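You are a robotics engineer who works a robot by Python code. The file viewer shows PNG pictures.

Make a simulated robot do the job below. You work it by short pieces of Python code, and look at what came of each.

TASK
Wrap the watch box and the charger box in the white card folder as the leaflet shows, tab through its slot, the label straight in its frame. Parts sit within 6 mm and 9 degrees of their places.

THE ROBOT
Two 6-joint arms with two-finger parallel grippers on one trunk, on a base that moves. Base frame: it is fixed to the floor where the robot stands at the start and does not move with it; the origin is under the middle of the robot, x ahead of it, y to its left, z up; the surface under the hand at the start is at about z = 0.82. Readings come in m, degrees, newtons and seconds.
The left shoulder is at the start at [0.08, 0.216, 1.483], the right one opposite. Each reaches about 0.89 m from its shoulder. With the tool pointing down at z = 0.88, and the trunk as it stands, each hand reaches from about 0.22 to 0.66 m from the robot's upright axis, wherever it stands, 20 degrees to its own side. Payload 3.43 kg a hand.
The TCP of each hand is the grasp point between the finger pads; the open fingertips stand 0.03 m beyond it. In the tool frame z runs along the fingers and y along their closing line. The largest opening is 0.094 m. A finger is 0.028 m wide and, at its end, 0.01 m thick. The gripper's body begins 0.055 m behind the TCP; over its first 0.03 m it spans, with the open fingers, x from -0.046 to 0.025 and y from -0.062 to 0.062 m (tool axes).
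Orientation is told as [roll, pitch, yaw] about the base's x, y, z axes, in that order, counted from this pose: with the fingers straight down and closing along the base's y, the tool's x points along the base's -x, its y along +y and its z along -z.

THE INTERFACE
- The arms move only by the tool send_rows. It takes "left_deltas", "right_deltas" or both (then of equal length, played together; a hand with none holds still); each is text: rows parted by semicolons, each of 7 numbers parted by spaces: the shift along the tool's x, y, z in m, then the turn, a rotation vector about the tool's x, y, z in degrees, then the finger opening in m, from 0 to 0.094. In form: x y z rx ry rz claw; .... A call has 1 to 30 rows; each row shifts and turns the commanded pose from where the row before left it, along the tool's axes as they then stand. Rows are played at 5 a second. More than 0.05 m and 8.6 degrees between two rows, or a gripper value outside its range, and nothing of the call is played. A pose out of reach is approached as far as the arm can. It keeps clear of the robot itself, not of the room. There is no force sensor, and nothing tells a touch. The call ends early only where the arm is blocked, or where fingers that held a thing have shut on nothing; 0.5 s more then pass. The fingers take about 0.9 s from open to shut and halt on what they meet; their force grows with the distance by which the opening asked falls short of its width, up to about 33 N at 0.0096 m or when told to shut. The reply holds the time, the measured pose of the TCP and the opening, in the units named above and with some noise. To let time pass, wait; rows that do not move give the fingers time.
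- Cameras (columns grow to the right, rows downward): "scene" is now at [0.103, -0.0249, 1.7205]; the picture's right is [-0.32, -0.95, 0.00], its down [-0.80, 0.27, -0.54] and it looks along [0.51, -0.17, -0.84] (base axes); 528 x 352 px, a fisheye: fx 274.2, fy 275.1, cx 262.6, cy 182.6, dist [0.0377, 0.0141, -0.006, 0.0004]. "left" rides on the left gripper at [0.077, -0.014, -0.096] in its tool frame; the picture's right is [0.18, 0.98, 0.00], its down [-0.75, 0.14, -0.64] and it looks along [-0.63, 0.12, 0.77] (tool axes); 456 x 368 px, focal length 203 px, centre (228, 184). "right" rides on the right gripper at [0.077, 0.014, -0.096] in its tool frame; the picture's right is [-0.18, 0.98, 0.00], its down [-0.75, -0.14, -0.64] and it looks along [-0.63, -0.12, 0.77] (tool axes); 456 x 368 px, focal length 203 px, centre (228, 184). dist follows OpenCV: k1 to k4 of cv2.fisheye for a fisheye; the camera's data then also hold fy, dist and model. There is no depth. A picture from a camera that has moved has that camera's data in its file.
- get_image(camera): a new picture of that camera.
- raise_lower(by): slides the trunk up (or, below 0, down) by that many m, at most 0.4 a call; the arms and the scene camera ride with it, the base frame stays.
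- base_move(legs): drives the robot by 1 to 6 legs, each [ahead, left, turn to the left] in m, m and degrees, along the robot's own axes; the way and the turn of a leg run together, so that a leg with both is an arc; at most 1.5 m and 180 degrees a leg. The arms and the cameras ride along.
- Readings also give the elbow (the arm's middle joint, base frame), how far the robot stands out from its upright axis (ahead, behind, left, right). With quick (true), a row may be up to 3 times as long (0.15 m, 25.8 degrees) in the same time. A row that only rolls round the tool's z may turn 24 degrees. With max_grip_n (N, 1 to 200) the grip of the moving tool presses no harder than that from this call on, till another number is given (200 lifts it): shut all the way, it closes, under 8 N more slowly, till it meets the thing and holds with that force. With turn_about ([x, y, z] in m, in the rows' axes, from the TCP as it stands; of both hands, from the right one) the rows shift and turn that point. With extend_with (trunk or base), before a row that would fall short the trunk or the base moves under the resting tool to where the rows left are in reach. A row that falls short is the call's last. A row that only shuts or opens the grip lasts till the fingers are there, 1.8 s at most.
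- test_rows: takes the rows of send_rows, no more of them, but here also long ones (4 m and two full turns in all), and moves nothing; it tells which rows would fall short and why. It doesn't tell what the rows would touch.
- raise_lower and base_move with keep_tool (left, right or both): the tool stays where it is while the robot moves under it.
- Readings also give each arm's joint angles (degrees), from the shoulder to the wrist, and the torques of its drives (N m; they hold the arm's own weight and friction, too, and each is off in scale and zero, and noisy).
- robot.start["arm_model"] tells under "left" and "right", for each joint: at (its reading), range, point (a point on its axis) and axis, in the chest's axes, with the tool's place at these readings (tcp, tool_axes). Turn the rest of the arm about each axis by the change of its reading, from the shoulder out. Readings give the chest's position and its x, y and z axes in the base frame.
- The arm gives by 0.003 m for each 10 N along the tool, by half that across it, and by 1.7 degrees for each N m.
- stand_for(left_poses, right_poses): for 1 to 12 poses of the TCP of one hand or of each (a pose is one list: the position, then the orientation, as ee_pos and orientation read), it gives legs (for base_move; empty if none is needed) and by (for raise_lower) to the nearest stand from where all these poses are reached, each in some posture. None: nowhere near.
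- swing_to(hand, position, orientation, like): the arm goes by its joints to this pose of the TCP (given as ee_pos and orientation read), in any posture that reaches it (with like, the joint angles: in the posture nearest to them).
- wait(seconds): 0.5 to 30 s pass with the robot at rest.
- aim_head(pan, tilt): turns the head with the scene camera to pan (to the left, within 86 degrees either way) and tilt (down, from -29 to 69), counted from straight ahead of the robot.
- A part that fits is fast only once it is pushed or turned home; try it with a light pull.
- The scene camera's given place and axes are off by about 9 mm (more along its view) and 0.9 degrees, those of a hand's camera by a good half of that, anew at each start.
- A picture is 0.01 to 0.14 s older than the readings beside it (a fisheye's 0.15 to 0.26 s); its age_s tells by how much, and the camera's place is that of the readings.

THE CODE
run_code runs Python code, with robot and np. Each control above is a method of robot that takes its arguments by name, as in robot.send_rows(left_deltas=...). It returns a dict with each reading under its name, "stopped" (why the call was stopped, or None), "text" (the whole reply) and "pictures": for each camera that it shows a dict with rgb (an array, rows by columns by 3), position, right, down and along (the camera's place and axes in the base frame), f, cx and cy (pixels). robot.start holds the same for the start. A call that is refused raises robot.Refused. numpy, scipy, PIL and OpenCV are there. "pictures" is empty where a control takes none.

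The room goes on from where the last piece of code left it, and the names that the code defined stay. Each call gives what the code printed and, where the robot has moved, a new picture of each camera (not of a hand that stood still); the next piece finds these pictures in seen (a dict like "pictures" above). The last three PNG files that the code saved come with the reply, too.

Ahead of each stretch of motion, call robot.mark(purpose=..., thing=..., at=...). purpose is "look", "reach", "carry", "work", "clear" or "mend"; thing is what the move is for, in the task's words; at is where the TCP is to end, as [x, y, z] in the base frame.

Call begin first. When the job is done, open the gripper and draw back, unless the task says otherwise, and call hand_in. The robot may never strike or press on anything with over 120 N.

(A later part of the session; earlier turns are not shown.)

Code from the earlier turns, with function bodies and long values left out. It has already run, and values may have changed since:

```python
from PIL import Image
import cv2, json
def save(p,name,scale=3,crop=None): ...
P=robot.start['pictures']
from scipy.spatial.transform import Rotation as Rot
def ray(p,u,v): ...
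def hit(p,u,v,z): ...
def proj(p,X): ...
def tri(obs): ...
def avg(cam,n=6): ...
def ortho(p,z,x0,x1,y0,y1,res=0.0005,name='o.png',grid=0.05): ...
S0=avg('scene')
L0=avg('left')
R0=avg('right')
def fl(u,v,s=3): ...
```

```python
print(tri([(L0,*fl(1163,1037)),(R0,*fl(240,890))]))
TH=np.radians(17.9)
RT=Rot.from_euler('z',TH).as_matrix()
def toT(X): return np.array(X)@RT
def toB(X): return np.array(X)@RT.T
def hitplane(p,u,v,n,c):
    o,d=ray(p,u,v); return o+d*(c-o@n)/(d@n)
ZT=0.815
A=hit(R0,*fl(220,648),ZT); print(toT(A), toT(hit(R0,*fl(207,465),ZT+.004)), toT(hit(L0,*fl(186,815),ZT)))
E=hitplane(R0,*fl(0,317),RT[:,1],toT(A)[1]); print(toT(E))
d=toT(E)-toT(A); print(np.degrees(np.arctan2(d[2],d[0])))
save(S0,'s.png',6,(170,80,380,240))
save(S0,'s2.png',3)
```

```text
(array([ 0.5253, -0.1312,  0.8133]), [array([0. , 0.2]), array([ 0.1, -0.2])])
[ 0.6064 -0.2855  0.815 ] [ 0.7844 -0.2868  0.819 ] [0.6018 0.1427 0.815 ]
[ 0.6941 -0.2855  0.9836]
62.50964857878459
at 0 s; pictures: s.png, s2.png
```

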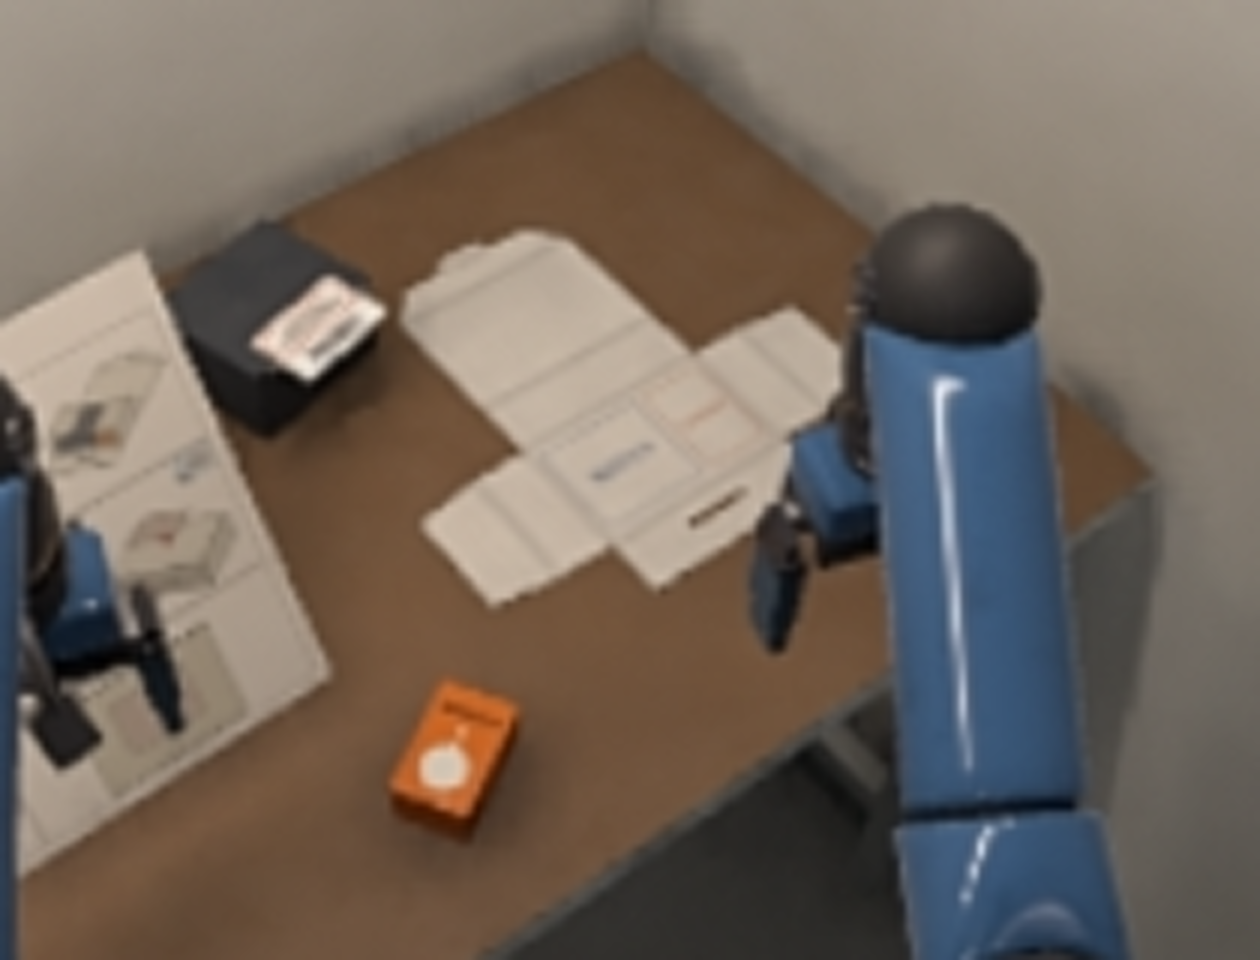

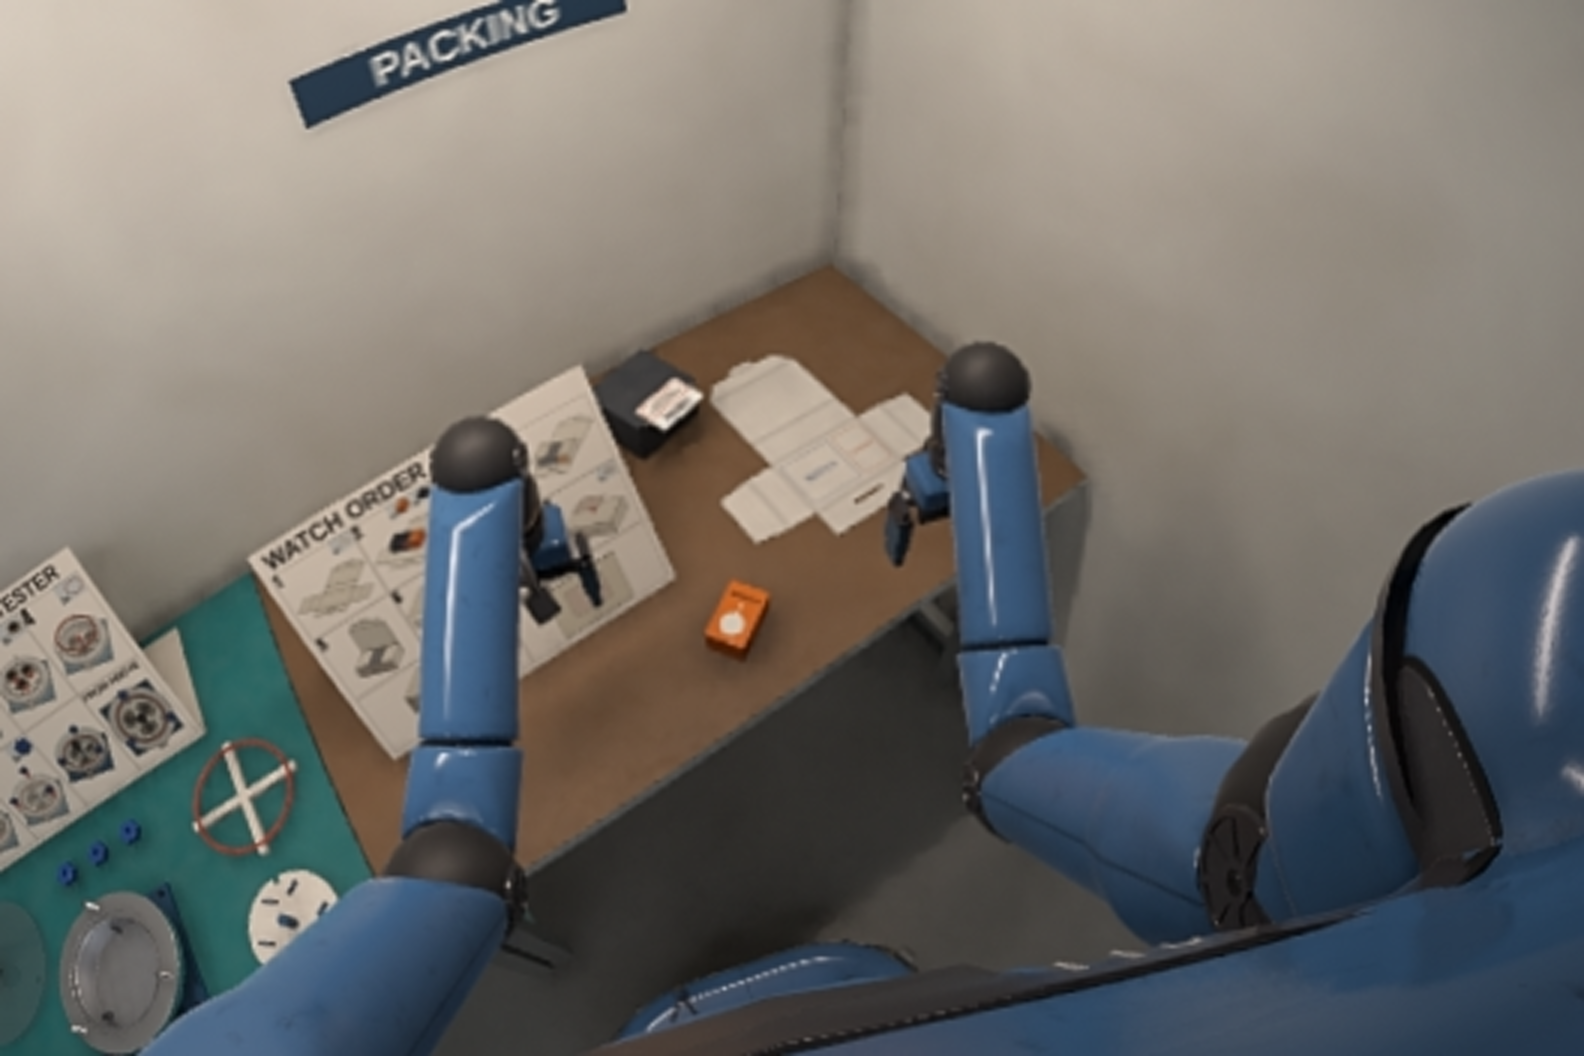

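```python
from scipy.optimize import least_squares
def cr(u,v,s,x0,y0): return ((u+.5)/s-.5+x0,(v+.5)/s-.5+y0)
def c6(u,v): return cr(u,v,6,170,80)
def c3(u,v): return cr(u,v,3,0,0)
pts=[([0.6169,-0.1473,0.851],c6(447,680)),([0.5848,-0.1836,0.852],c6(521,702)),([0.5251,-0.1317,0.851],c6(473,820)),([0.5578,-0.0948,0.851],c6(393,790)),
(hit(R0,*fl(220,648),ZT),c6(332,675)),(hit(L0,*fl(186,815),ZT),c3(396,760)),(hit(R0,*fl(1146,541),ZT),c6(1157,476)),
(hit(R0,*fl(588,600),.822),c6(660,591)),(hit(L0,*fl(1128,600),.825),c6(418,522)),(hit(L0,*fl(1207,707),.825),c6(492,607))]
def corr(p,e):
    q=dict(p); M=np.stack([p['right'],p['down'],p['along']],1)
    q['position']=np.array(p['position'])+M@e[:3]
    M2=M@Rot.from_rotvec(e[3:6]).as_matrix()
    q['right'],q['down'],q['along']=M2.T
    return q
def res(e):
    q=corr(S0,e)
    return np.r_[np.concatenate([proj(q,X)[0]-uv for X,uv in pts])/0.7,e[:3]/0.007,e[3:]/0.012]
r=least_squares(res,np.zeros(6)); ES=r.x; print(ES,r.fun)
S=corr(S0,ES)
print('top R',toT(hitplane(S,*c6(140,248),RT[:,1],-0.2855)))
print('top L',toT(hitplane(S,*c3(247,556),RT[:,1],0.1427)))
n=toB([np.sin(np.radians(62.5)),0,-np.cos(np.radians(62.5))])
print('top R',toT(hitplane(S,*c6(140,248),n,n@A)),toT(hitplane(S,*c3(247,556),n,n@A)))
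print('block bot',toT(hit(S,*c6(268,440),ZT)),toT(hit(S,*c6(380,345),ZT)))
for z in(.86,.88,.9): print(z,[toT(hit(S,*c6(*uv),z)) for uv in[(255,378),(168,297),(265,219),(372,285)]])
print('table back corner',toT(hit(S,*c6(642,48),ZT)),toT(hit(S,*c6(1157,476),ZT)))
for z in (0.1,.3): print('base',hit(S,*c3(830,943),z),hit(S,*c3(700,978),z),hit(S,*c3(630,1020),z))
print('leg',toT(hit(S,*c3(553,968),0)),toT(hit(S,*c3(945,650),0)),toT(hit(R0,*fl(835,825),0)))
for n_,(u,v),z in [('watch bot R',(158,428),ZT),('watch top R',(135,390),.852),('watch top back',(97,354),.852),('watch bot',(100,455),ZT)]:
    print(n_,toT(hit(R0,*fl(u,v),z)))
```

```text
[ 0.0064 -0.0081  0.0036  0.0015  0.0109  0.0017] [ 0.4507 -0.0041  0.0759  0.8377 -0.7101 -1.2388  0.2907 -1.0207  1.4553 -0.0833 -1.5835 -0.1321 -1.1475 -0.8678  0.7041 -0.3924  1.7161  3.0634 -1.0621
 -0.3231  0.9207 -1.1612  0.5143  0.1247  0.9103  0.1395]
top R [ 0.7736 -0.2855  1.0663]
top L [0.76   0.1427 1.0751]
top R [ 0.7494 -0.2777  1.0897] [0.7479 0.1389 1.0868]
block bot [ 0.8001 -0.3505  0.815 ] [ 0.8272 -0.4646  0.815 ]
0.86 [array([ 0.8188, -0.3579,  0.86  ]), array([ 0.9278, -0.3469,  0.86  ]), array([ 0.9541, -0.4463,  0.86  ]), array([ 0.8441, -0.4727,  0.86  ])]
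0.88 [array([ 0.802 , -0.3512,  0.88  ]), array([ 0.9084, -0.3404,  0.88  ]), array([ 0.9341, -0.4375,  0.88  ]), array([ 0.8266, -0.4633,  0.88  ])]
0.9 [array([ 0.7851, -0.3444,  0.9   ]), array([ 0.889 , -0.3338,  0.9   ]), array([ 0.9142, -0.4287,  0.9   ]), array([ 0.8092, -0.4538,  0.9   ])]
table back corner [ 0.9891 -0.8465  0.815 ] [ 0.392  -0.8492  0.815 ]
base [ 0.2323 -0.1737  0.1   ] [0.2472 0.0799 0.1   ] [0.2085 0.2298 0.1   ]
base [ 0.2171 -0.1564  0.3   ] [0.2302 0.0658 0.3   ] [0.1962 0.1973 0.3   ]
leg [0.4544 0.2421 0.    ] [ 0.5271 -0.8716  0.    ] [ 0.4582 -0.8251  0.    ]
watch bot R [ 0.8592 -0.2515  0.815 ]
watch top R [ 0.8555 -0.2575  0.852 ]
watch top back [ 0.9272 -0.2287  0.852 ]
watch bot [ 0.8432 -0.212   0.815 ]
at 0 s; pictures: none, as the robot has not moved
```

```python
AM=robot.start['arm_model']
R0T=np.diag([-1.,1,-1])
def ori2R(o): return Rot.from_euler('xyz',o,degrees=True).as_matrix()@R0T
def R2ori(R): return Rot.from_matrix(R@R0T).as_euler('xyz',degrees=True)
def rodr(ax,t):
    K=np.array([[0,-ax[2],ax[1]],[ax[2],0,-ax[0]],[-ax[1],ax[0],0]]);return np.eye(3)+np.sin(t)*K+(1-np.cos(t))*K@K
def fk(h,q):
    m=AM[h];R=np.eye(3);t=np.zeros(3);pts=[];axs=[]
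    for i in range(7):
        p=np.array(m['point'][i]);ax=np.array(m['axis'][i],float);pts.append(R@p+t);axs.append(R@ax)
        if i==2: continue
        Ri=rodr(ax/np.linalg.norm(ax),np.radians(q[i]-m['at'][i]))
        t=t+R@(p-Ri@p);R=R@Ri
    return R@np.array(m['tcp'])+t,R@np.array(m['tool_axes']).T,np.array(pts),np.array(axs)
IDX=[0,1,3,4,5,6]
def ik(h,p,R,q0,it=40):
    q=np.array(q0,float)
    for k in range(it):
        pp,RR,pts,axs=fk(h,q)
        e=np.r_[p-pp,0.2*Rot.from_matrix(R@RR.T).as_rotvec()]
        if np.linalg.norm(e)<1e-4: break
        J=np.array([np.r_[np.cross(axs[i],pp-pts[i]),0.2*axs[i]] for i in IDX]).T
        dq=np.degrees(np.linalg.solve(J.T@J+1e-5*np.eye(6),J.T@e)); dq*=min(1,20/np.abs(dq).max())
        q[IDX]+=dq; q[3]=max(q[3],-5)
    rg=np.array(AM[h]['range']); marg=np.minimum(q-rg[:,0],rg[:,1]-q)[IDX].min()
    return q,np.linalg.norm(e),marg
def Rz(d): return Rot.from_euler('z',d,degrees=True).as_matrix()
def Ry(d): return Rot.from_euler('y',d,degrees=True).as_matrix()
def Rx(d): return Rot.from_euler('x',d,degrees=True).as_matrix()
# everything below in table frame T; stand=(a,b,heading rel. to table, chest z)
def ikT(h,p,R,st,q0):
    Rc=Rz(st[2]);c=np.array([st[0],st[1],st[3]])
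    q,e,m=ik(h,Rc.T@(np.array(p)-c),Rc.T@R,q0)
    return q,e,m,fk(h,q)[2]@Rc.T+c
def boxd(X,c,R,hs):
    Y=np.abs((X-c)@R)-hs; return np.linalg.norm(np.maximum(Y,0),axis=-1)+np.minimum(Y.max(-1),0)
OB={'leaflet':(np.array([.680,-.0715,.952]),Ry(-61.5),np.array([.157,.215,.004])),
    'lbase':(np.array([.695,-.0715,.818]),np.eye(3),np.array([.09,.215,.004])),
    'block':(np.array([.868,-.397,.848]),Rz(12),np.array([.058,.058,.035])),
    'table':(np.array([.69,0,.765]),np.eye(3),np.array([.30,.85,.05])),
    'back':(np.array([1.10,0,1]),np.eye(3),np.array([.1,2,1])),
    'rwall':(np.array([0,-.97,1]),np.eye(3),np.array([2,.1,1]))}
def handpts(gap):
    P=[]
    for s in(1,-1):
        for z,th in((.03,.01),(.015,.012),(0,.016),(-.02,.02),(-.04,.022),(-.055,.022)):
            for x in(-.014,.014):
                P+=[[x,s*gap/2,z,0],[x,s*(gap/2+th),z,0]]
    for z in(-.055,-.085,-.12):
        for x in(-.046,-.01,.03):
            for y in(-.062,-.03,0,.03,.062): P.append([x,y,z,0])
    P+=[[.085,0,-.105,.03],[0,0,-.16,.04],[0,0,-.205,.045]]
    return np.array(P)
def body(p,R,pts,gap=.094):
    H=handpts(gap); X=[H[:,:3]@R.T+p]; r=[H[:,3]]
    t=np.linspace(0,1,12)[:,None]
    X+=[pts[1]+(pts[3]-pts[1])*t,pts[4]+(pts[5]-pts[4])*t,pts[3]+(pts[4]-pts[3])*t[::3]]; r+=[np.full(12,.05),np.full(12,.038),np.full(4,.045)]
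    return np.vstack(X),np.concatenate(r)
def clear(p,R,pts,gap=.094,skip=()):
    X,r=body(np.array(p),R,pts,gap)
    return {k:round(float((boxd(X,*o)-r).min()),3) for k,o in OB.items() if k not in skip}
W=np.array([.881,-.204,.85])
for st_ in [(0.18,-.3,0),(0.18,-.2,0),(.18,-.35,20),(.18,-.45,20),(.18,-.35,35),(.18,-.45,35),(.25,-.3,0),(.25,-.45,0),(.25,-.45,15)]:
  for tilt in(20,30,40):
    best=None
    for cz in np.arange(1.5,1.09,-.04):
        R=Rz(20)@Rx(tilt)@Rz(90)@R0T
        q,e,m,pts=ikT('right',W,R,st_+(cz,),[0,50,0,40,0,-90,-90])
        if e<1e-3 and q[3]>15 and m>2:
            best=(round(cz,2),q.round(0),clear(W,R,pts,skip=('table','lbase')));break
    print(st_,tilt,best)
```

```text
(0.18, -0.3, 0) 20 None
(0.18, -0.3, 0) 30 None
(0.18, -0.3, 0) 40 None
(0.18, -0.2, 0) 20 (np.float64(1.18), array([-13.,  64.,   0.,  30.,  20., -97., -95.]), {'leaflet': -0.015, 'block': 0.01, 'back': 0.037, 'rwall': 0.404})
(0.18, -0.2, 0) 30 (np.float64(1.18), array([ -10.,   69.,    0.,   16.,   30.,  -91., -101.]), {'leaflet': 0.007, 'block': -0.01, 'back': 0.031, 'rwall': 0.404})
(0.18, -0.2, 0) 40 (np.float64(1.1), array([  -7.,   69.,    0.,   27.,   40., -103.,  -95.]), {'leaflet': 0.027, 'block': -0.017, 'back': 0.026, 'rwall': 0.404})
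(0.18, -0.35, 20) 20 (np.float64(1.3), array([ -4.,  57.,   0.,  23.,  20., -79., -90.]), {'leaflet': 0.01, 'block': 0.01, 'back': 0.037, 'rwall': 0.295})
(0.18, -0.35, 20) 30 (np.float64(1.26), array([ -1.,  53.,   0.,  35.,  30., -88., -90.]), {'leaflet': 0.041, 'block': -0.01, 'back': 0.031, 'rwall': 0.295})
(0.18, -0.35, 20) 40 (np.float64(1.26), array([  2.,  55.,   0.,  27.,  40., -86., -96.]), {'leaflet': 0.063, 'block': -0.017, 'back': 0.026, 'rwall': 0.295})
(0.18, -0.45, 20) 20 (np.float64(1.1), array([-12.,  73.,   0.,  26.,  20., -94., -76.]), {'leaflet': 0.041, 'block': 0.01, 'back': 0.037, 'rwall': 0.195})
(0.18, -0.45, 20) 30 (np.float64(1.14), array([ -9.,  69.,   0.,  24.,  30., -88., -81.]), {'leaflet': 0.065, 'block': -0.01, 'back': 0.031, 'rwall': 0.195})
(0.18, -0.45, 20) 40 (np.float64(1.14), array([ -6.,  67.,   0.,  24.,  40., -87., -84.]), {'leaflet': 0.091, 'block': -0.017, 'back': 0.026, 'rwall': 0.195})
(0.18, -0.35, 35) 20 (np.float64(1.38), array([ 14.,  42.,   0.,  38.,  20., -80., -92.]), {'leaflet': 0.003, 'block': 0.01, 'back': 0.037, 'rwall': 0.339})
(0.18, -0.35, 35) 30 (np.float64(1.38), array([ 17.,  44.,   0.,  31.,  31., -78., -99.]), {'leaflet': 0.027, 'block': -0.01, 'back': 0.031, 'rwall': 0.339})
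(0.18, -0.35, 35) 40 (np.float64(1.34), array([  20.,   42.,    0.,   38.,   40.,  -86., -100.]), {'leaflet': 0.053, 'block': -0.017, 'back': 0.026, 'rwall': 0.339})
(0.18, -0.45, 35) 20 (np.float64(1.3), array([  5.,  51.,   0.,  35.,  20., -83., -82.]), {'leaflet': 0.029, 'block': 0.01, 'back': 0.037, 'rwall': 0.239})
(0.18, -0.45, 35) 30 (np.float64(1.3), array([  8.,  50.,   0.,  34.,  30., -81., -87.]), {'leaflet': 0.055, 'block': -0.01, 'back': 0.031, 'rwall': 0.239})
(0.18, -0.45, 35) 40 (np.float64(1.3), array([ 11.,  52.,   0.,  27.,  41., -79., -94.]), {'leaflet': 0.078, 'block': -0.017, 'back': 0.026, 'rwall': 0.239})
(0.25, -0.3, 0) 20 (np.float64(1.3), array([-23.,  54.,   0.,  30.,  20., -83., -89.]), {'leaflet': 0.009, 'block': 0.01, 'back': 0.037, 'rwall': 0.304})
(0.25, -0.3, 0) 30 (np.float64(1.3), array([-20.,  56.,   0.,  22.,  31., -80., -96.]), {'leaflet': 0.033, 'block': -0.01, 'back': 0.031, 'rwall': 0.304})
(0.25, -0.3, 0) 40 (np.float64(1.26), array([-17.,  53.,   0.,  32.,  40., -88., -95.]), {'leaflet': 0.061, 'block': -0.017, 'back': 0.026, 'rwall': 0.304})
(0.25, -0.45, 0) 20 None
(0.25, -0.45, 0) 30 None
(0.25, -0.45, 0) 40 None
(0.25, -0.45, 15) 20 (np.float64(1.26), array([-20.,  56.,   0.,  31.,  19., -83., -76.]), {'leaflet': 0.042, 'block': 0.01, 'back': 0.037, 'rwall': 0.182})
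(0.25, -0.45, 15) 30 (np.float64(1.26), array([-17.,  54.,   0.,  34.,  30., -82., -80.]), {'leaflet': 0.069, 'block': -0.01, 'back': 0.031, 'rwall': 0.182})
(0.25, -0.45, 15) 40 (np.float64(1.26), array([-15.,  53.,   0.,  32.,  40., -80., -86.]), {'leaflet': 0.095, 'block': -0.017, 'back': 0.026, 'rwall': 0.182})
at 0 s; pictures: none, as the robot has not moved
```

```python
from scipy.spatial.transform import Slerp
from scipy.ndimage import gaussian_filter1d
LAST=robot.start
def meas(h,r=None):
    r=r or LAST
    return toT(r[h+'_ee_pos']),RT.T@ori2R(r[h+'_orientation']),r[h+'_finger_gap']
CMD={h:list(meas(h)) for h in('left','right')}
for h in CMD: CMD[h][2]=0.094; CMD[h][1]=RT.T@ori2R([0,0,0])
def sync(h):
    p,R,g=meas(h); CMD[h][0]=p; CMD[h][1]=R
def ang(Ra,Rb): return np.degrees(Rot.from_matrix(Ra.T@Rb).magnitude())
def plan(h,keys,v=0.15,w=32,n=None,blend=0.06,start=None,ease=True):
    K=[tuple(start or CMD[h])]
    for k in keys:
        K.append((K[-1][0] if k[0] is None else np.array(k[0],float),K[-1][1] if len(k)<2 or k[1] is None else k[1],K[-1][2] if len(k)<3 or k[2] is None else k[2]))
    d=[max(np.linalg.norm(b[0]-a[0])/v,ang(a[1],b[1])/w,abs(a[2]-b[2])/0.12,1e-3) for a,b in zip(K,K[1:])]
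    s=np.r_[0,np.cumsum(d)];T=s[-1];s/=T
    if n is None: n=max(1,int(np.ceil(T*5+(1.5 if ease else 0))))
    wts=np.ones(n)
    if ease and n>=4: wts[[0,-1]]=.4; wts[[1,-2]]=.85
    u=np.clip(np.cumsum(wts)/wts.sum(),0,1)
    sl=Slerp(s,Rot.from_matrix([k[1] for k in K]));Pp=np.array([k[0] for k in K]);G=[k[2] for k in K]
    out=[]
    for x in u:
        hw=min(blend,x,1-x); xs=np.clip(x+np.linspace(-hw,hw,9),0,1)
        out.append((np.array([np.interp(xs,s,Pp[:,i]).mean() for i in range(3)]),sl(xs).mean().as_matrix(),float(np.interp(x,s,G))))
    return out
def rows(h,poses,start=None):
    p,R,g=start or CMD[h];o=[]
    for p2,R2,g2 in poses:
        o.append(' '.join('%.5f'%x for x in np.r_[R.T@(p2-p),np.degrees(Rot.from_matrix(R.T@R2).as_rotvec()),min(max(g2,0),0.094)]));p,R=p2,R2
    return '; '.join(o)
def stand(r=None):
    r=r or LAST; c=toT(r['chest position']); ax=r['chest axes'][0]
    return (c[0],c[1],np.degrees(np.arctan2(ax[1],ax[0])-TH),c[2])
def show(hs=('left','right')):
    for h in hs:
        p,R,g=meas(h);print(h,'T',p.round(4),R2ori(R).round(1),'gap',g,'err mm',((p-CMD[h][0])*1000).round(1),'deg',round(ang(R,CMD[h][1]),1),'q',LAST[h+'_joint angles'],'tau',LAST[h+'_joint torques'])
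    print('stand',np.round(stand(),3),'t',LAST['time'],'stopped',LAST['stopped'])
def play(left=None,right=None,test=False,**kw):
    global LAST
    D={h:list(x) for h,x in(('left',left),('right',right)) if x}
    n=max(len(x) for x in D.values())
    for h in D: D[h]+=[D[h][-1]]*(n-len(D[h]))
    if test:
        st=int(np.ceil(n/30)); print(robot.test_rows(**{h+'_deltas':rows(h,D[h][::-1][::st][::-1]) for h in D})['text']);return
    for i in range(0,n,30):
        r=robot.send_rows(**{h+'_deltas':rows(h,D[h][i:i+30]) for h in D},**kw); LAST=r
        for h in D: CMD[h]=list(D[h][i:i+30][-1])
        if r['stopped']:
            print('STOPPED',r['text']); show(D)
            for h in D: sync(h)
            return r
    show(D); return r
def mark(purpose,thing,p): robot.mark(purpose=purpose,thing=thing,at=[float(x) for x in toB(p)])
tgt=toT([0.42,0.13,1.13]);Rl=RT.T@ori2R([0,-50,0])
pl=plan('left',[(tgt,Rl)])
play(left=pl,test=True)
print(ikT('left',tgt,Rl,stand(),LAST['left_joint angles'])[:3])
mark('look','leaflet',tgt)
r=play(left=pl)
L1=avg('left');S1=avg('scene')
save(L1['rgb'][::-1,::-1],'l.png',4,(40,140,420,368))
```

```text
every row is in reach
(array([-25.1589, -20.0637,   0.    , 141.2544, -19.71  , -74.9184,  22.1284]), np.float64(3.460033044678667e-05), np.float64(5.745567088925128))
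left T [ 0.4392 -0.0055  1.1318] [  0.2 -50.2 -18.3] gap 0.094 err mm [-0.5 -0.2  1.8] deg 0.3 q [-25.0, -19.8, 0.0, 141.5, -19.7, -75.2, 21.7] tau [0.79, 3.16, 0.7, 6.56, -0.14, 0.9, -0.13]
stand [  0.001  -0.    -17.9     1.482] t 2.5 stopped None
at 2 s; pictures: scene, left, l.png
```

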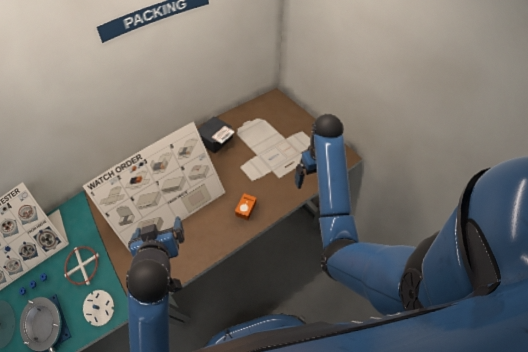

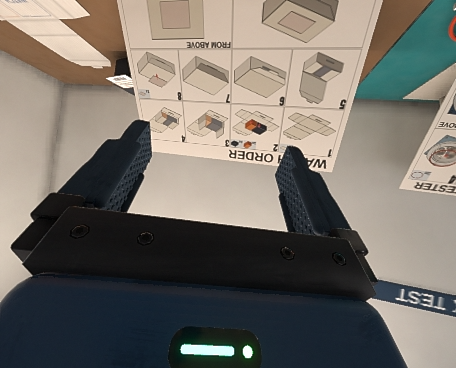

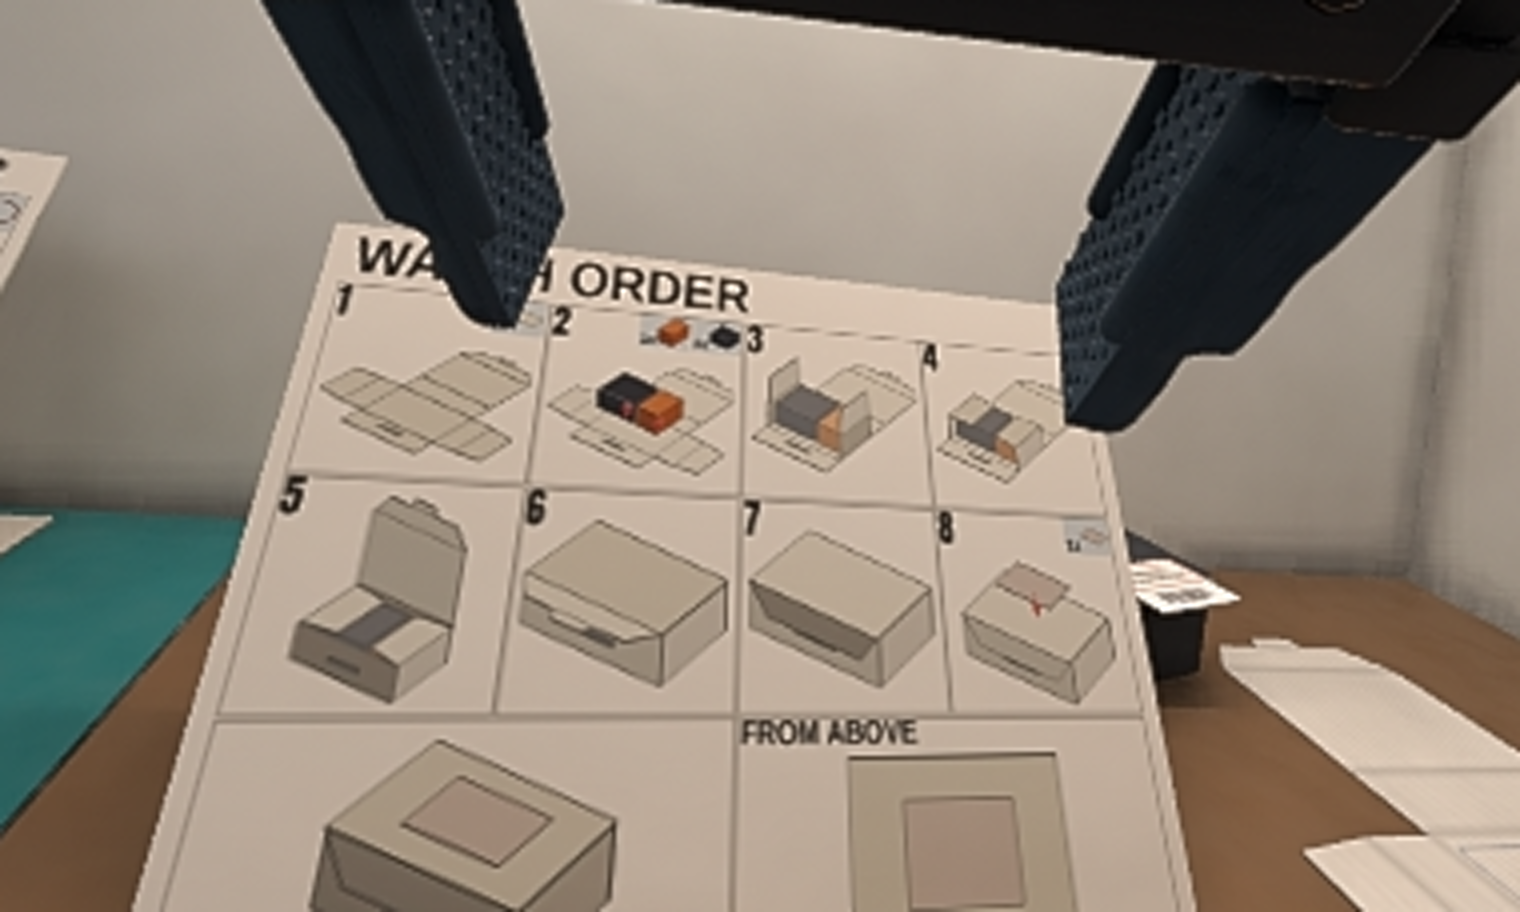

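```python
save(L1['rgb'][::-1,::-1],'l.png',10,(165,212,325,322))
stf=(0.2,-0.42,20)
mark('reach','watch box',np.array([stf[0],stf[1],0])+Rz(20)@[0.504,-0.337,1.035])
LAST=robot.base_move(legs=[[0.098,-0.2155,18.95]]); print(LAST['text'])
for h in CMD: sync(h)
show()
R2=avg('right');L2=avg('left');S2=corr(avg('scene'),ES)
save(R2['rgb'][::-1,::-1],'r.png',5,(80,140,400,368))
save(L2['rgb'][::-1,::-1],'l2.png',4,(40,140,420,368))
```

```text
time: 4.5
left_ee_pos: [0.4852, 0.0688, 1.1324]
left_orientation: [-0.1, -50.0, 19.1]
left_finger_gap: 0.094
left_joint angles: [-25.0, -19.8, 0.0, 141.4, -19.6, -75.2, 21.7]
left_joint torques: [0.91, 3.04, 0.85, 6.84, -0.09, 1.09, -0.04]
left_elbow: [0.0502, 0.0423, 1.1291]
right_ee_pos: [0.7204, -0.3449, 1.0376]
right_orientation: [-0.2, -0.1, 19.3]
right_finger_gap: 0.0938
right_joint angles: [15.9, 16.3, 0.0, 97.7, 0.0, -114.0, -15.9]
right_joint torques: [-0.27, 13.75, 0.1, 6.6, -0.08, 0.19, -0.06]
right_elbow: [0.4192, -0.3635, 1.1446]
trunk travel left (down, up): [-0.814, 0.026]
robot x, y, heading: [0.1357, -0.1918, 19.3]
stands out: [0.552, 0.386, 0.327, 0.396]
chest position: [0.131, -0.1901, 1.4819]
chest axes: [[0.9443, 0.3291, 0.0016], [-0.3291, 0.9443, -0.0031], [-0.0025, 0.0024, 1.0]]
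head pan, tilt: [-18.8, 57.2]
left T [ 0.4829 -0.0837  1.1324] [ -0.1 -50.    1.2] gap 0.094 err mm [0. 0. 0.] deg 0.0 q [-25.0, -19.8, 0.0, 141.4, -19.6, -75.2, 21.7] tau [0.91, 3.04, 0.85, 6.84, -0.09, 1.09, -0.04]
right T [ 0.5795 -0.5496  1.0376] [-0.2 -0.1  1.4] gap 0.0938 err mm [0. 0. 0.] deg 0.0 q [15.9, 16.3, 0.0, 97.7, 0.0, -114.0, -15.9] tau [-0.27, 13.75, 0.1, 6.6, -0.08, 0.19, -0.06]
stand [ 0.066 -0.221  1.314  1.482] t 4.5 stopped None
at 4 s; pictures: scene, right, left, l.png, r.png, l2.png
```

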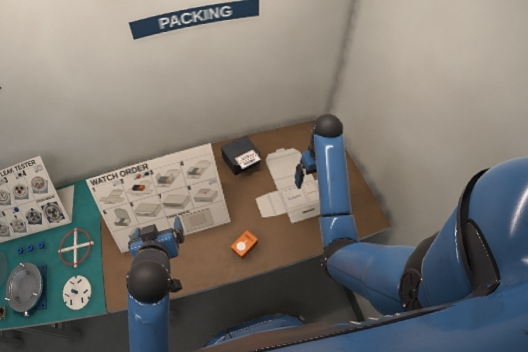

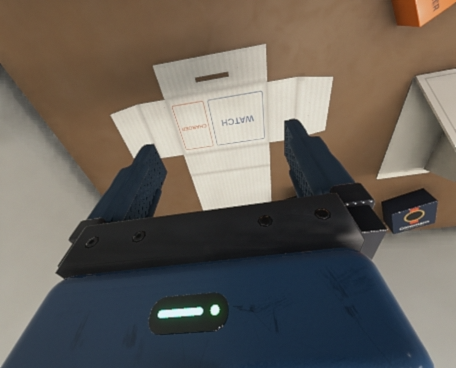

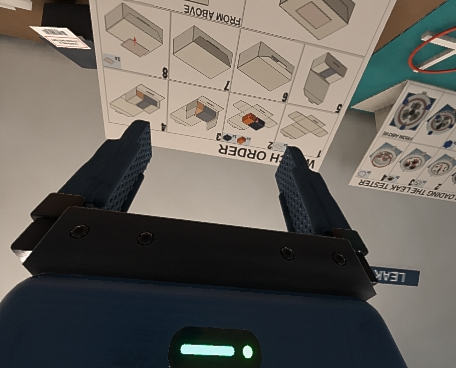

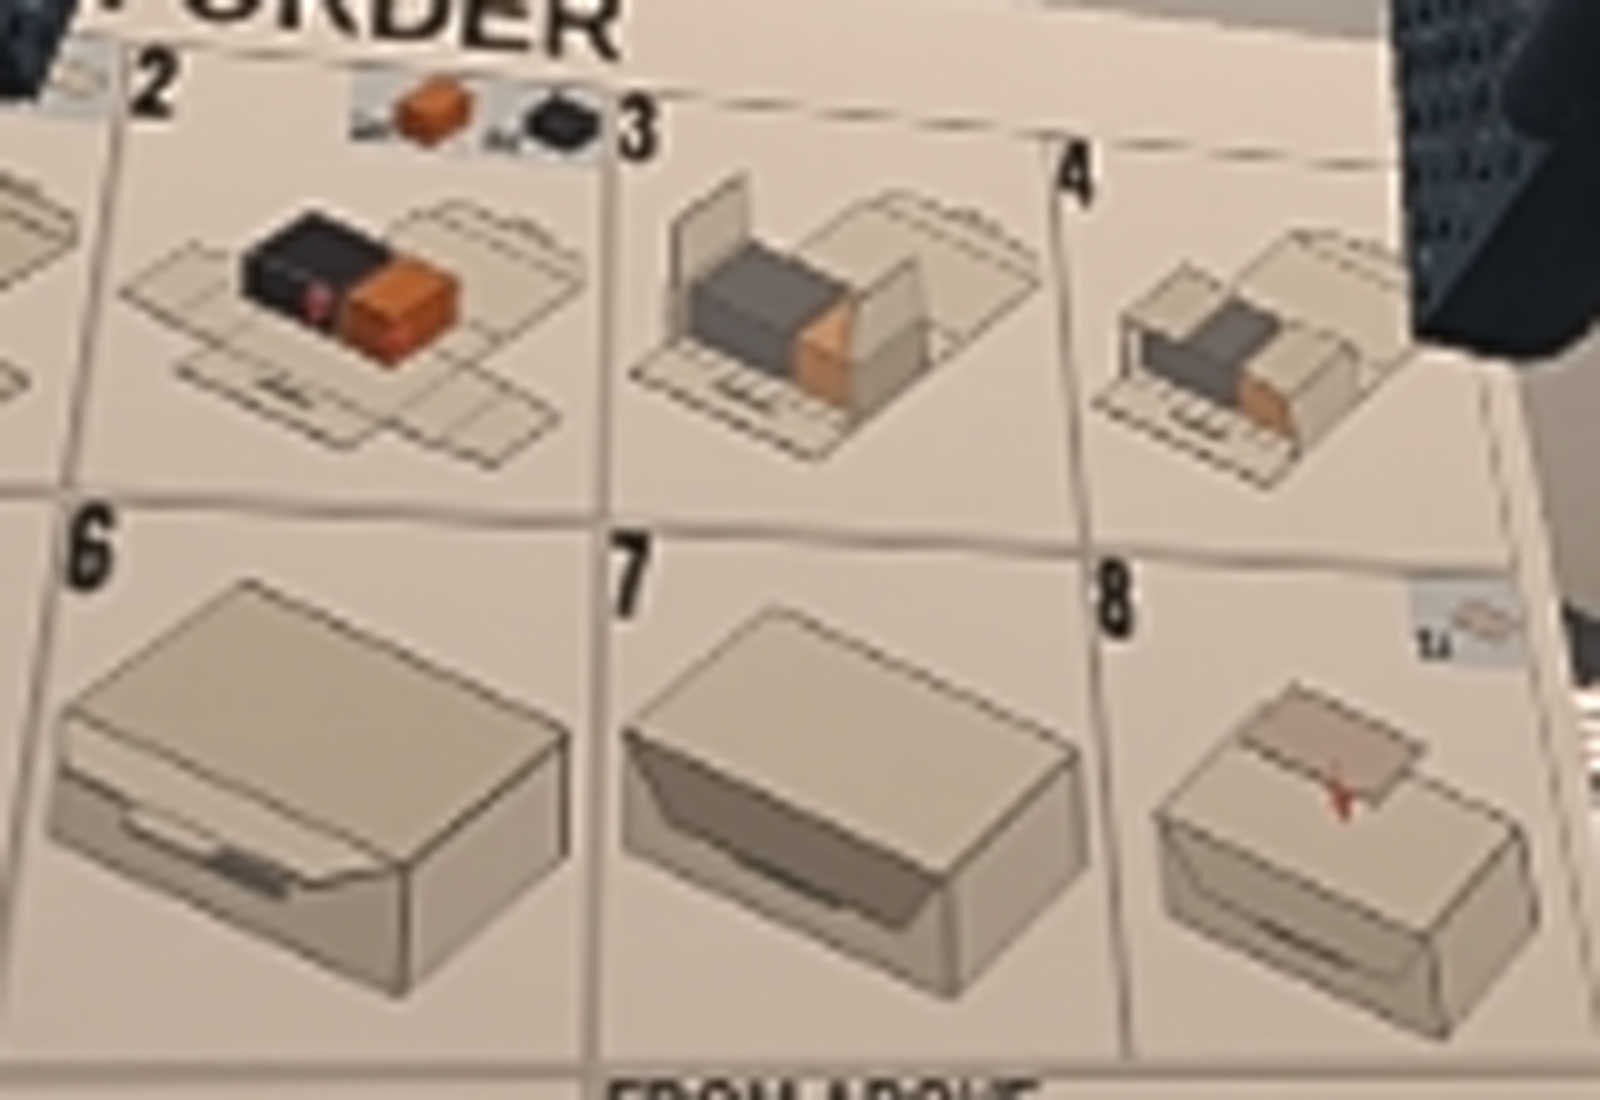

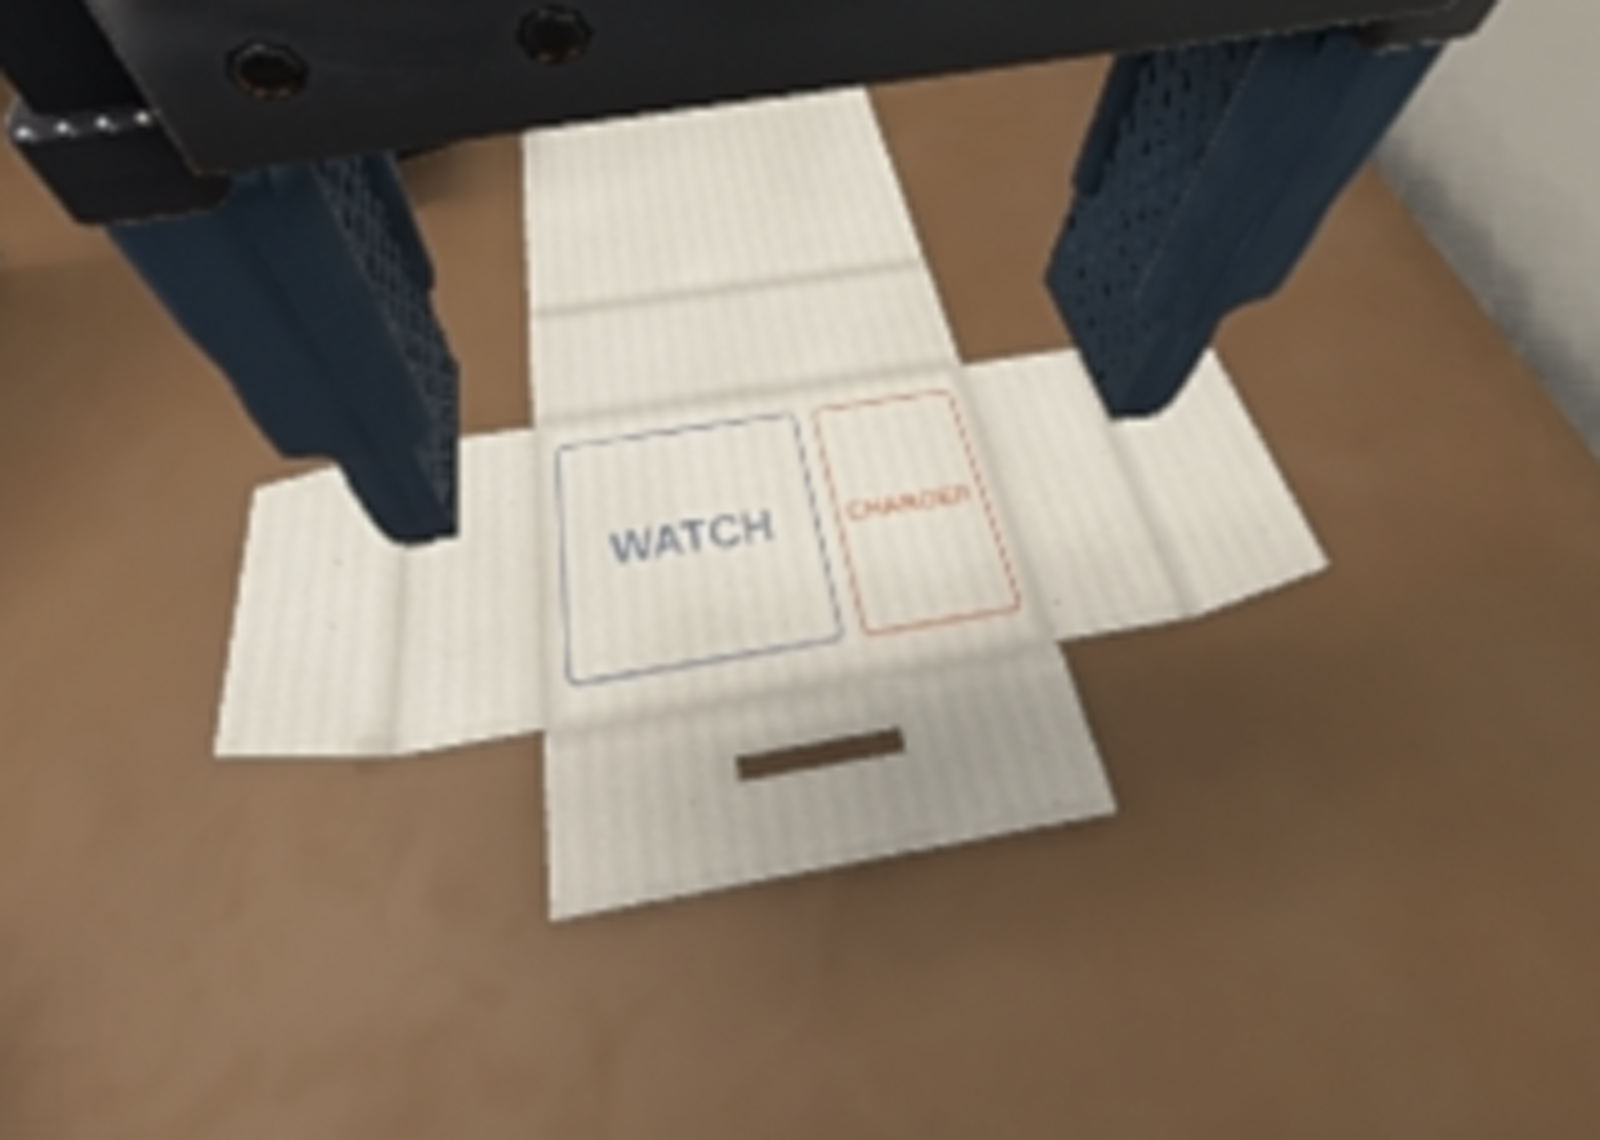

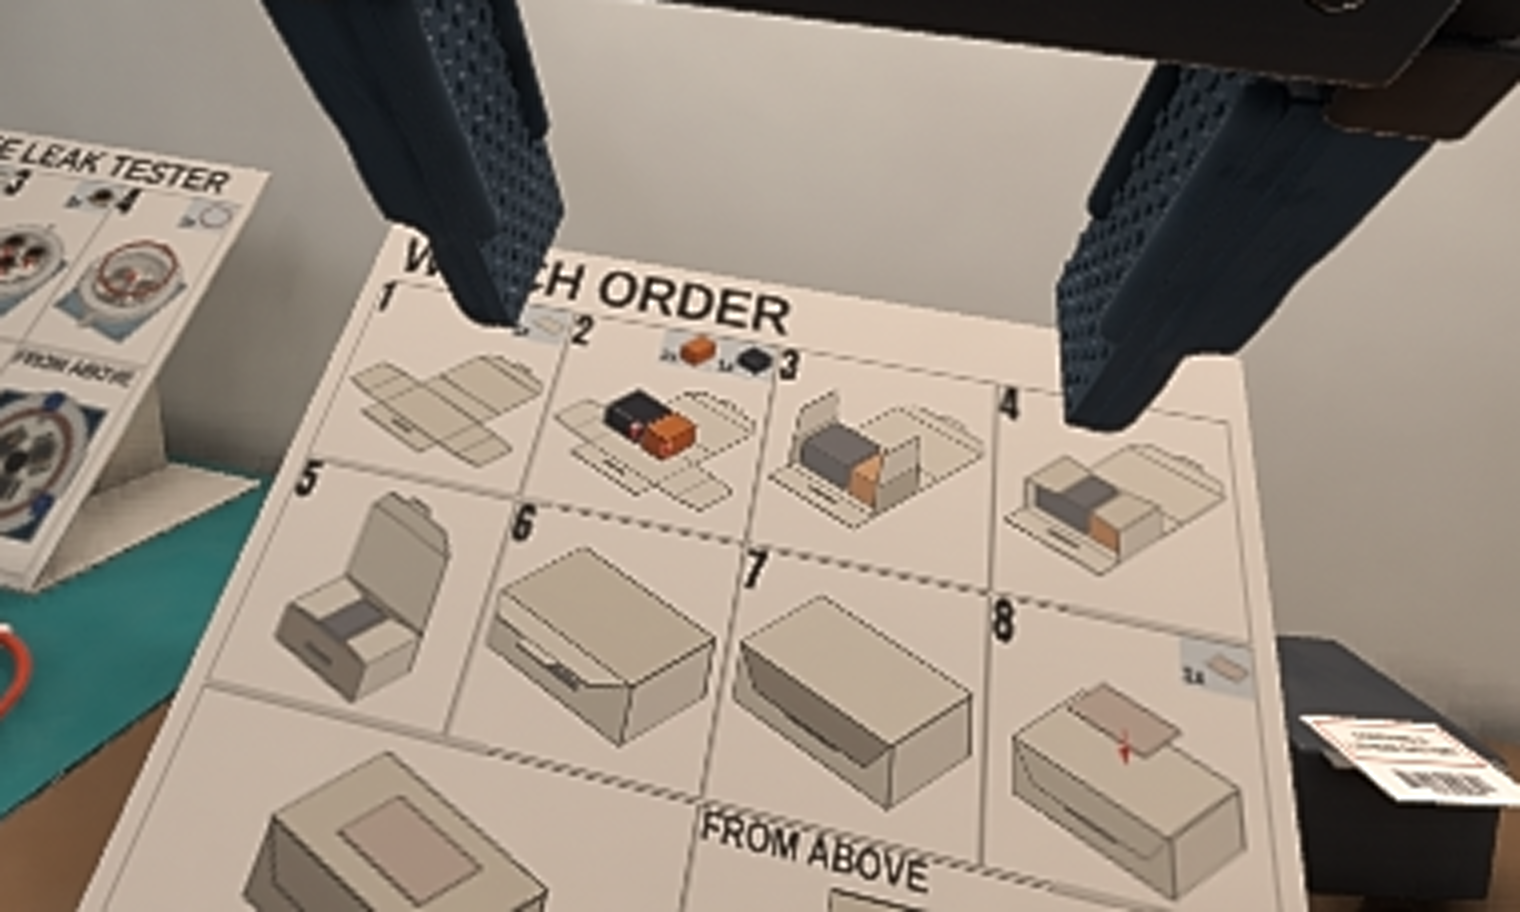

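```python
PIC={};ERR={'left':np.zeros(6),'right':np.zeros(6),'scene':ES.copy()}
def reg(name,p,cam):
    q=dict(p);q['cam']=cam
    for k in('position','right','down','along'): q[k]=toT(p[k])
    if cam!='scene':
        q['rgb']=np.ascontiguousarray(p['rgb'][::-1,::-1]);q['right']=-q['right'];q['down']=-q['down'];q['cx']=227.5;q['cy']=183.5
    PIC[name]=q
def C(name): return corr(PIC[name],ERR[PIC[name]['cam']])
for n_,p_,c_ in[('S0',S0,'scene'),('L0',L0,'left'),('R0',R0,'right'),('L1',L1,'left'),('L2',L2,'left'),('R2',R2,'right'),('S2',avg('scene'),'scene')]: reg(n_,p_,c_)
def snap(i,cams='LRS',n=6):
    for c in cams:
        cam={'L':'left','R':'right','S':'scene'}[c]; reg(c+str(i),avg(cam,n),cam)
def view(name,crop=None,s=None,out=None,pts=None,lines=None,gamma=1):
    p=C(name);a=p['rgb']
    if crop is None: crop=(0,0,a.shape[1],a.shape[0])
    x0,y0,x1,y1=crop
    if s is None: s=max(1,min(1300//(x1-x0),1000//(y1-y0)))
    a=a[y0:y1,x0:x1]
    if gamma!=1: a=(255*(a/255.)**gamma).astype(np.uint8)
    im=cv2.resize(np.ascontiguousarray(a),None,fx=s,fy=s,interpolation=cv2.INTER_CUBIC)
    f=lambda uv:tuple(np.clip(np.round((np.array(uv)-[x0,y0]+.5)*s-.5),-5000,5000).astype(int).tolist())
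    if pts is not None:
        for X in pts: cv2.drawMarker(im,f(proj(p,X)[0]),(0,255,0),cv2.MARKER_CROSS,12,1)
    if lines is not None:
        for Ls in lines:
            uv=proj(p,Ls)
            for a_,b_ in zip(uv,uv[1:]): cv2.line(im,f(a_),f(b_),(0,200,0),1,cv2.LINE_AA)
    Image.fromarray(im).save(out or name+'.png'); print(name,'scale',s,'origin',x0,y0)
OBS={}
def ob(pic,s,x0,y0,**kw):
    for k,(u,v) in kw.items(): OBS.setdefault(k,{})[pic]=cr(u,v,s,x0,y0)
ob('R2',5,80,140,fL=(550,920),fR=(1117,810),bFL=(546,731),bFR=(1058,640),bBL=(534,427),bBR=(963,365),ltF=(214,755),ltB=(254,490),rtF=(1331,566),lwF=(396,756),rwF=(1195,616),sl1=(739,781),sl2=(905,749),sl3=(899,728),sl4=(736,759))
ob('R0',6,0,80,fL=(1177,723),fR=(1582,549),bFL=(1124,624),sl1=(1293,610),sl2=(1415,560),sl3=(1406,550),sl4=(1286,598),wFRb=(320,374),wFRt=(260,298),wBRt=(190,225),lfBR=(443,815),lbBR=(414,449),c1=(560,866),c2=(688,955))
ob('R0',3,0,0,c3=(190,872),c4=(124,810),c3b=(240,890))
ob('L0',3,0,0,c1=(1188,786),c2=(1313,881),c3=(1228,1034),c4=(1097,909),c3b=(1163,1037),ltB=(1128,600),ltF=(1207,707))
view('R2',(0,110,110,200),12,gamma=.6)
view('L1',(310,260,456,368),9)
view('L0',(360,120,456,250),8)
```

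```text
R2 scale 12 origin 0 110
L1 scale 9 origin 310 260
L0 scale 8 origin 360 120
at 4 s; pictures: R2.png, L1.png, L0.png
```

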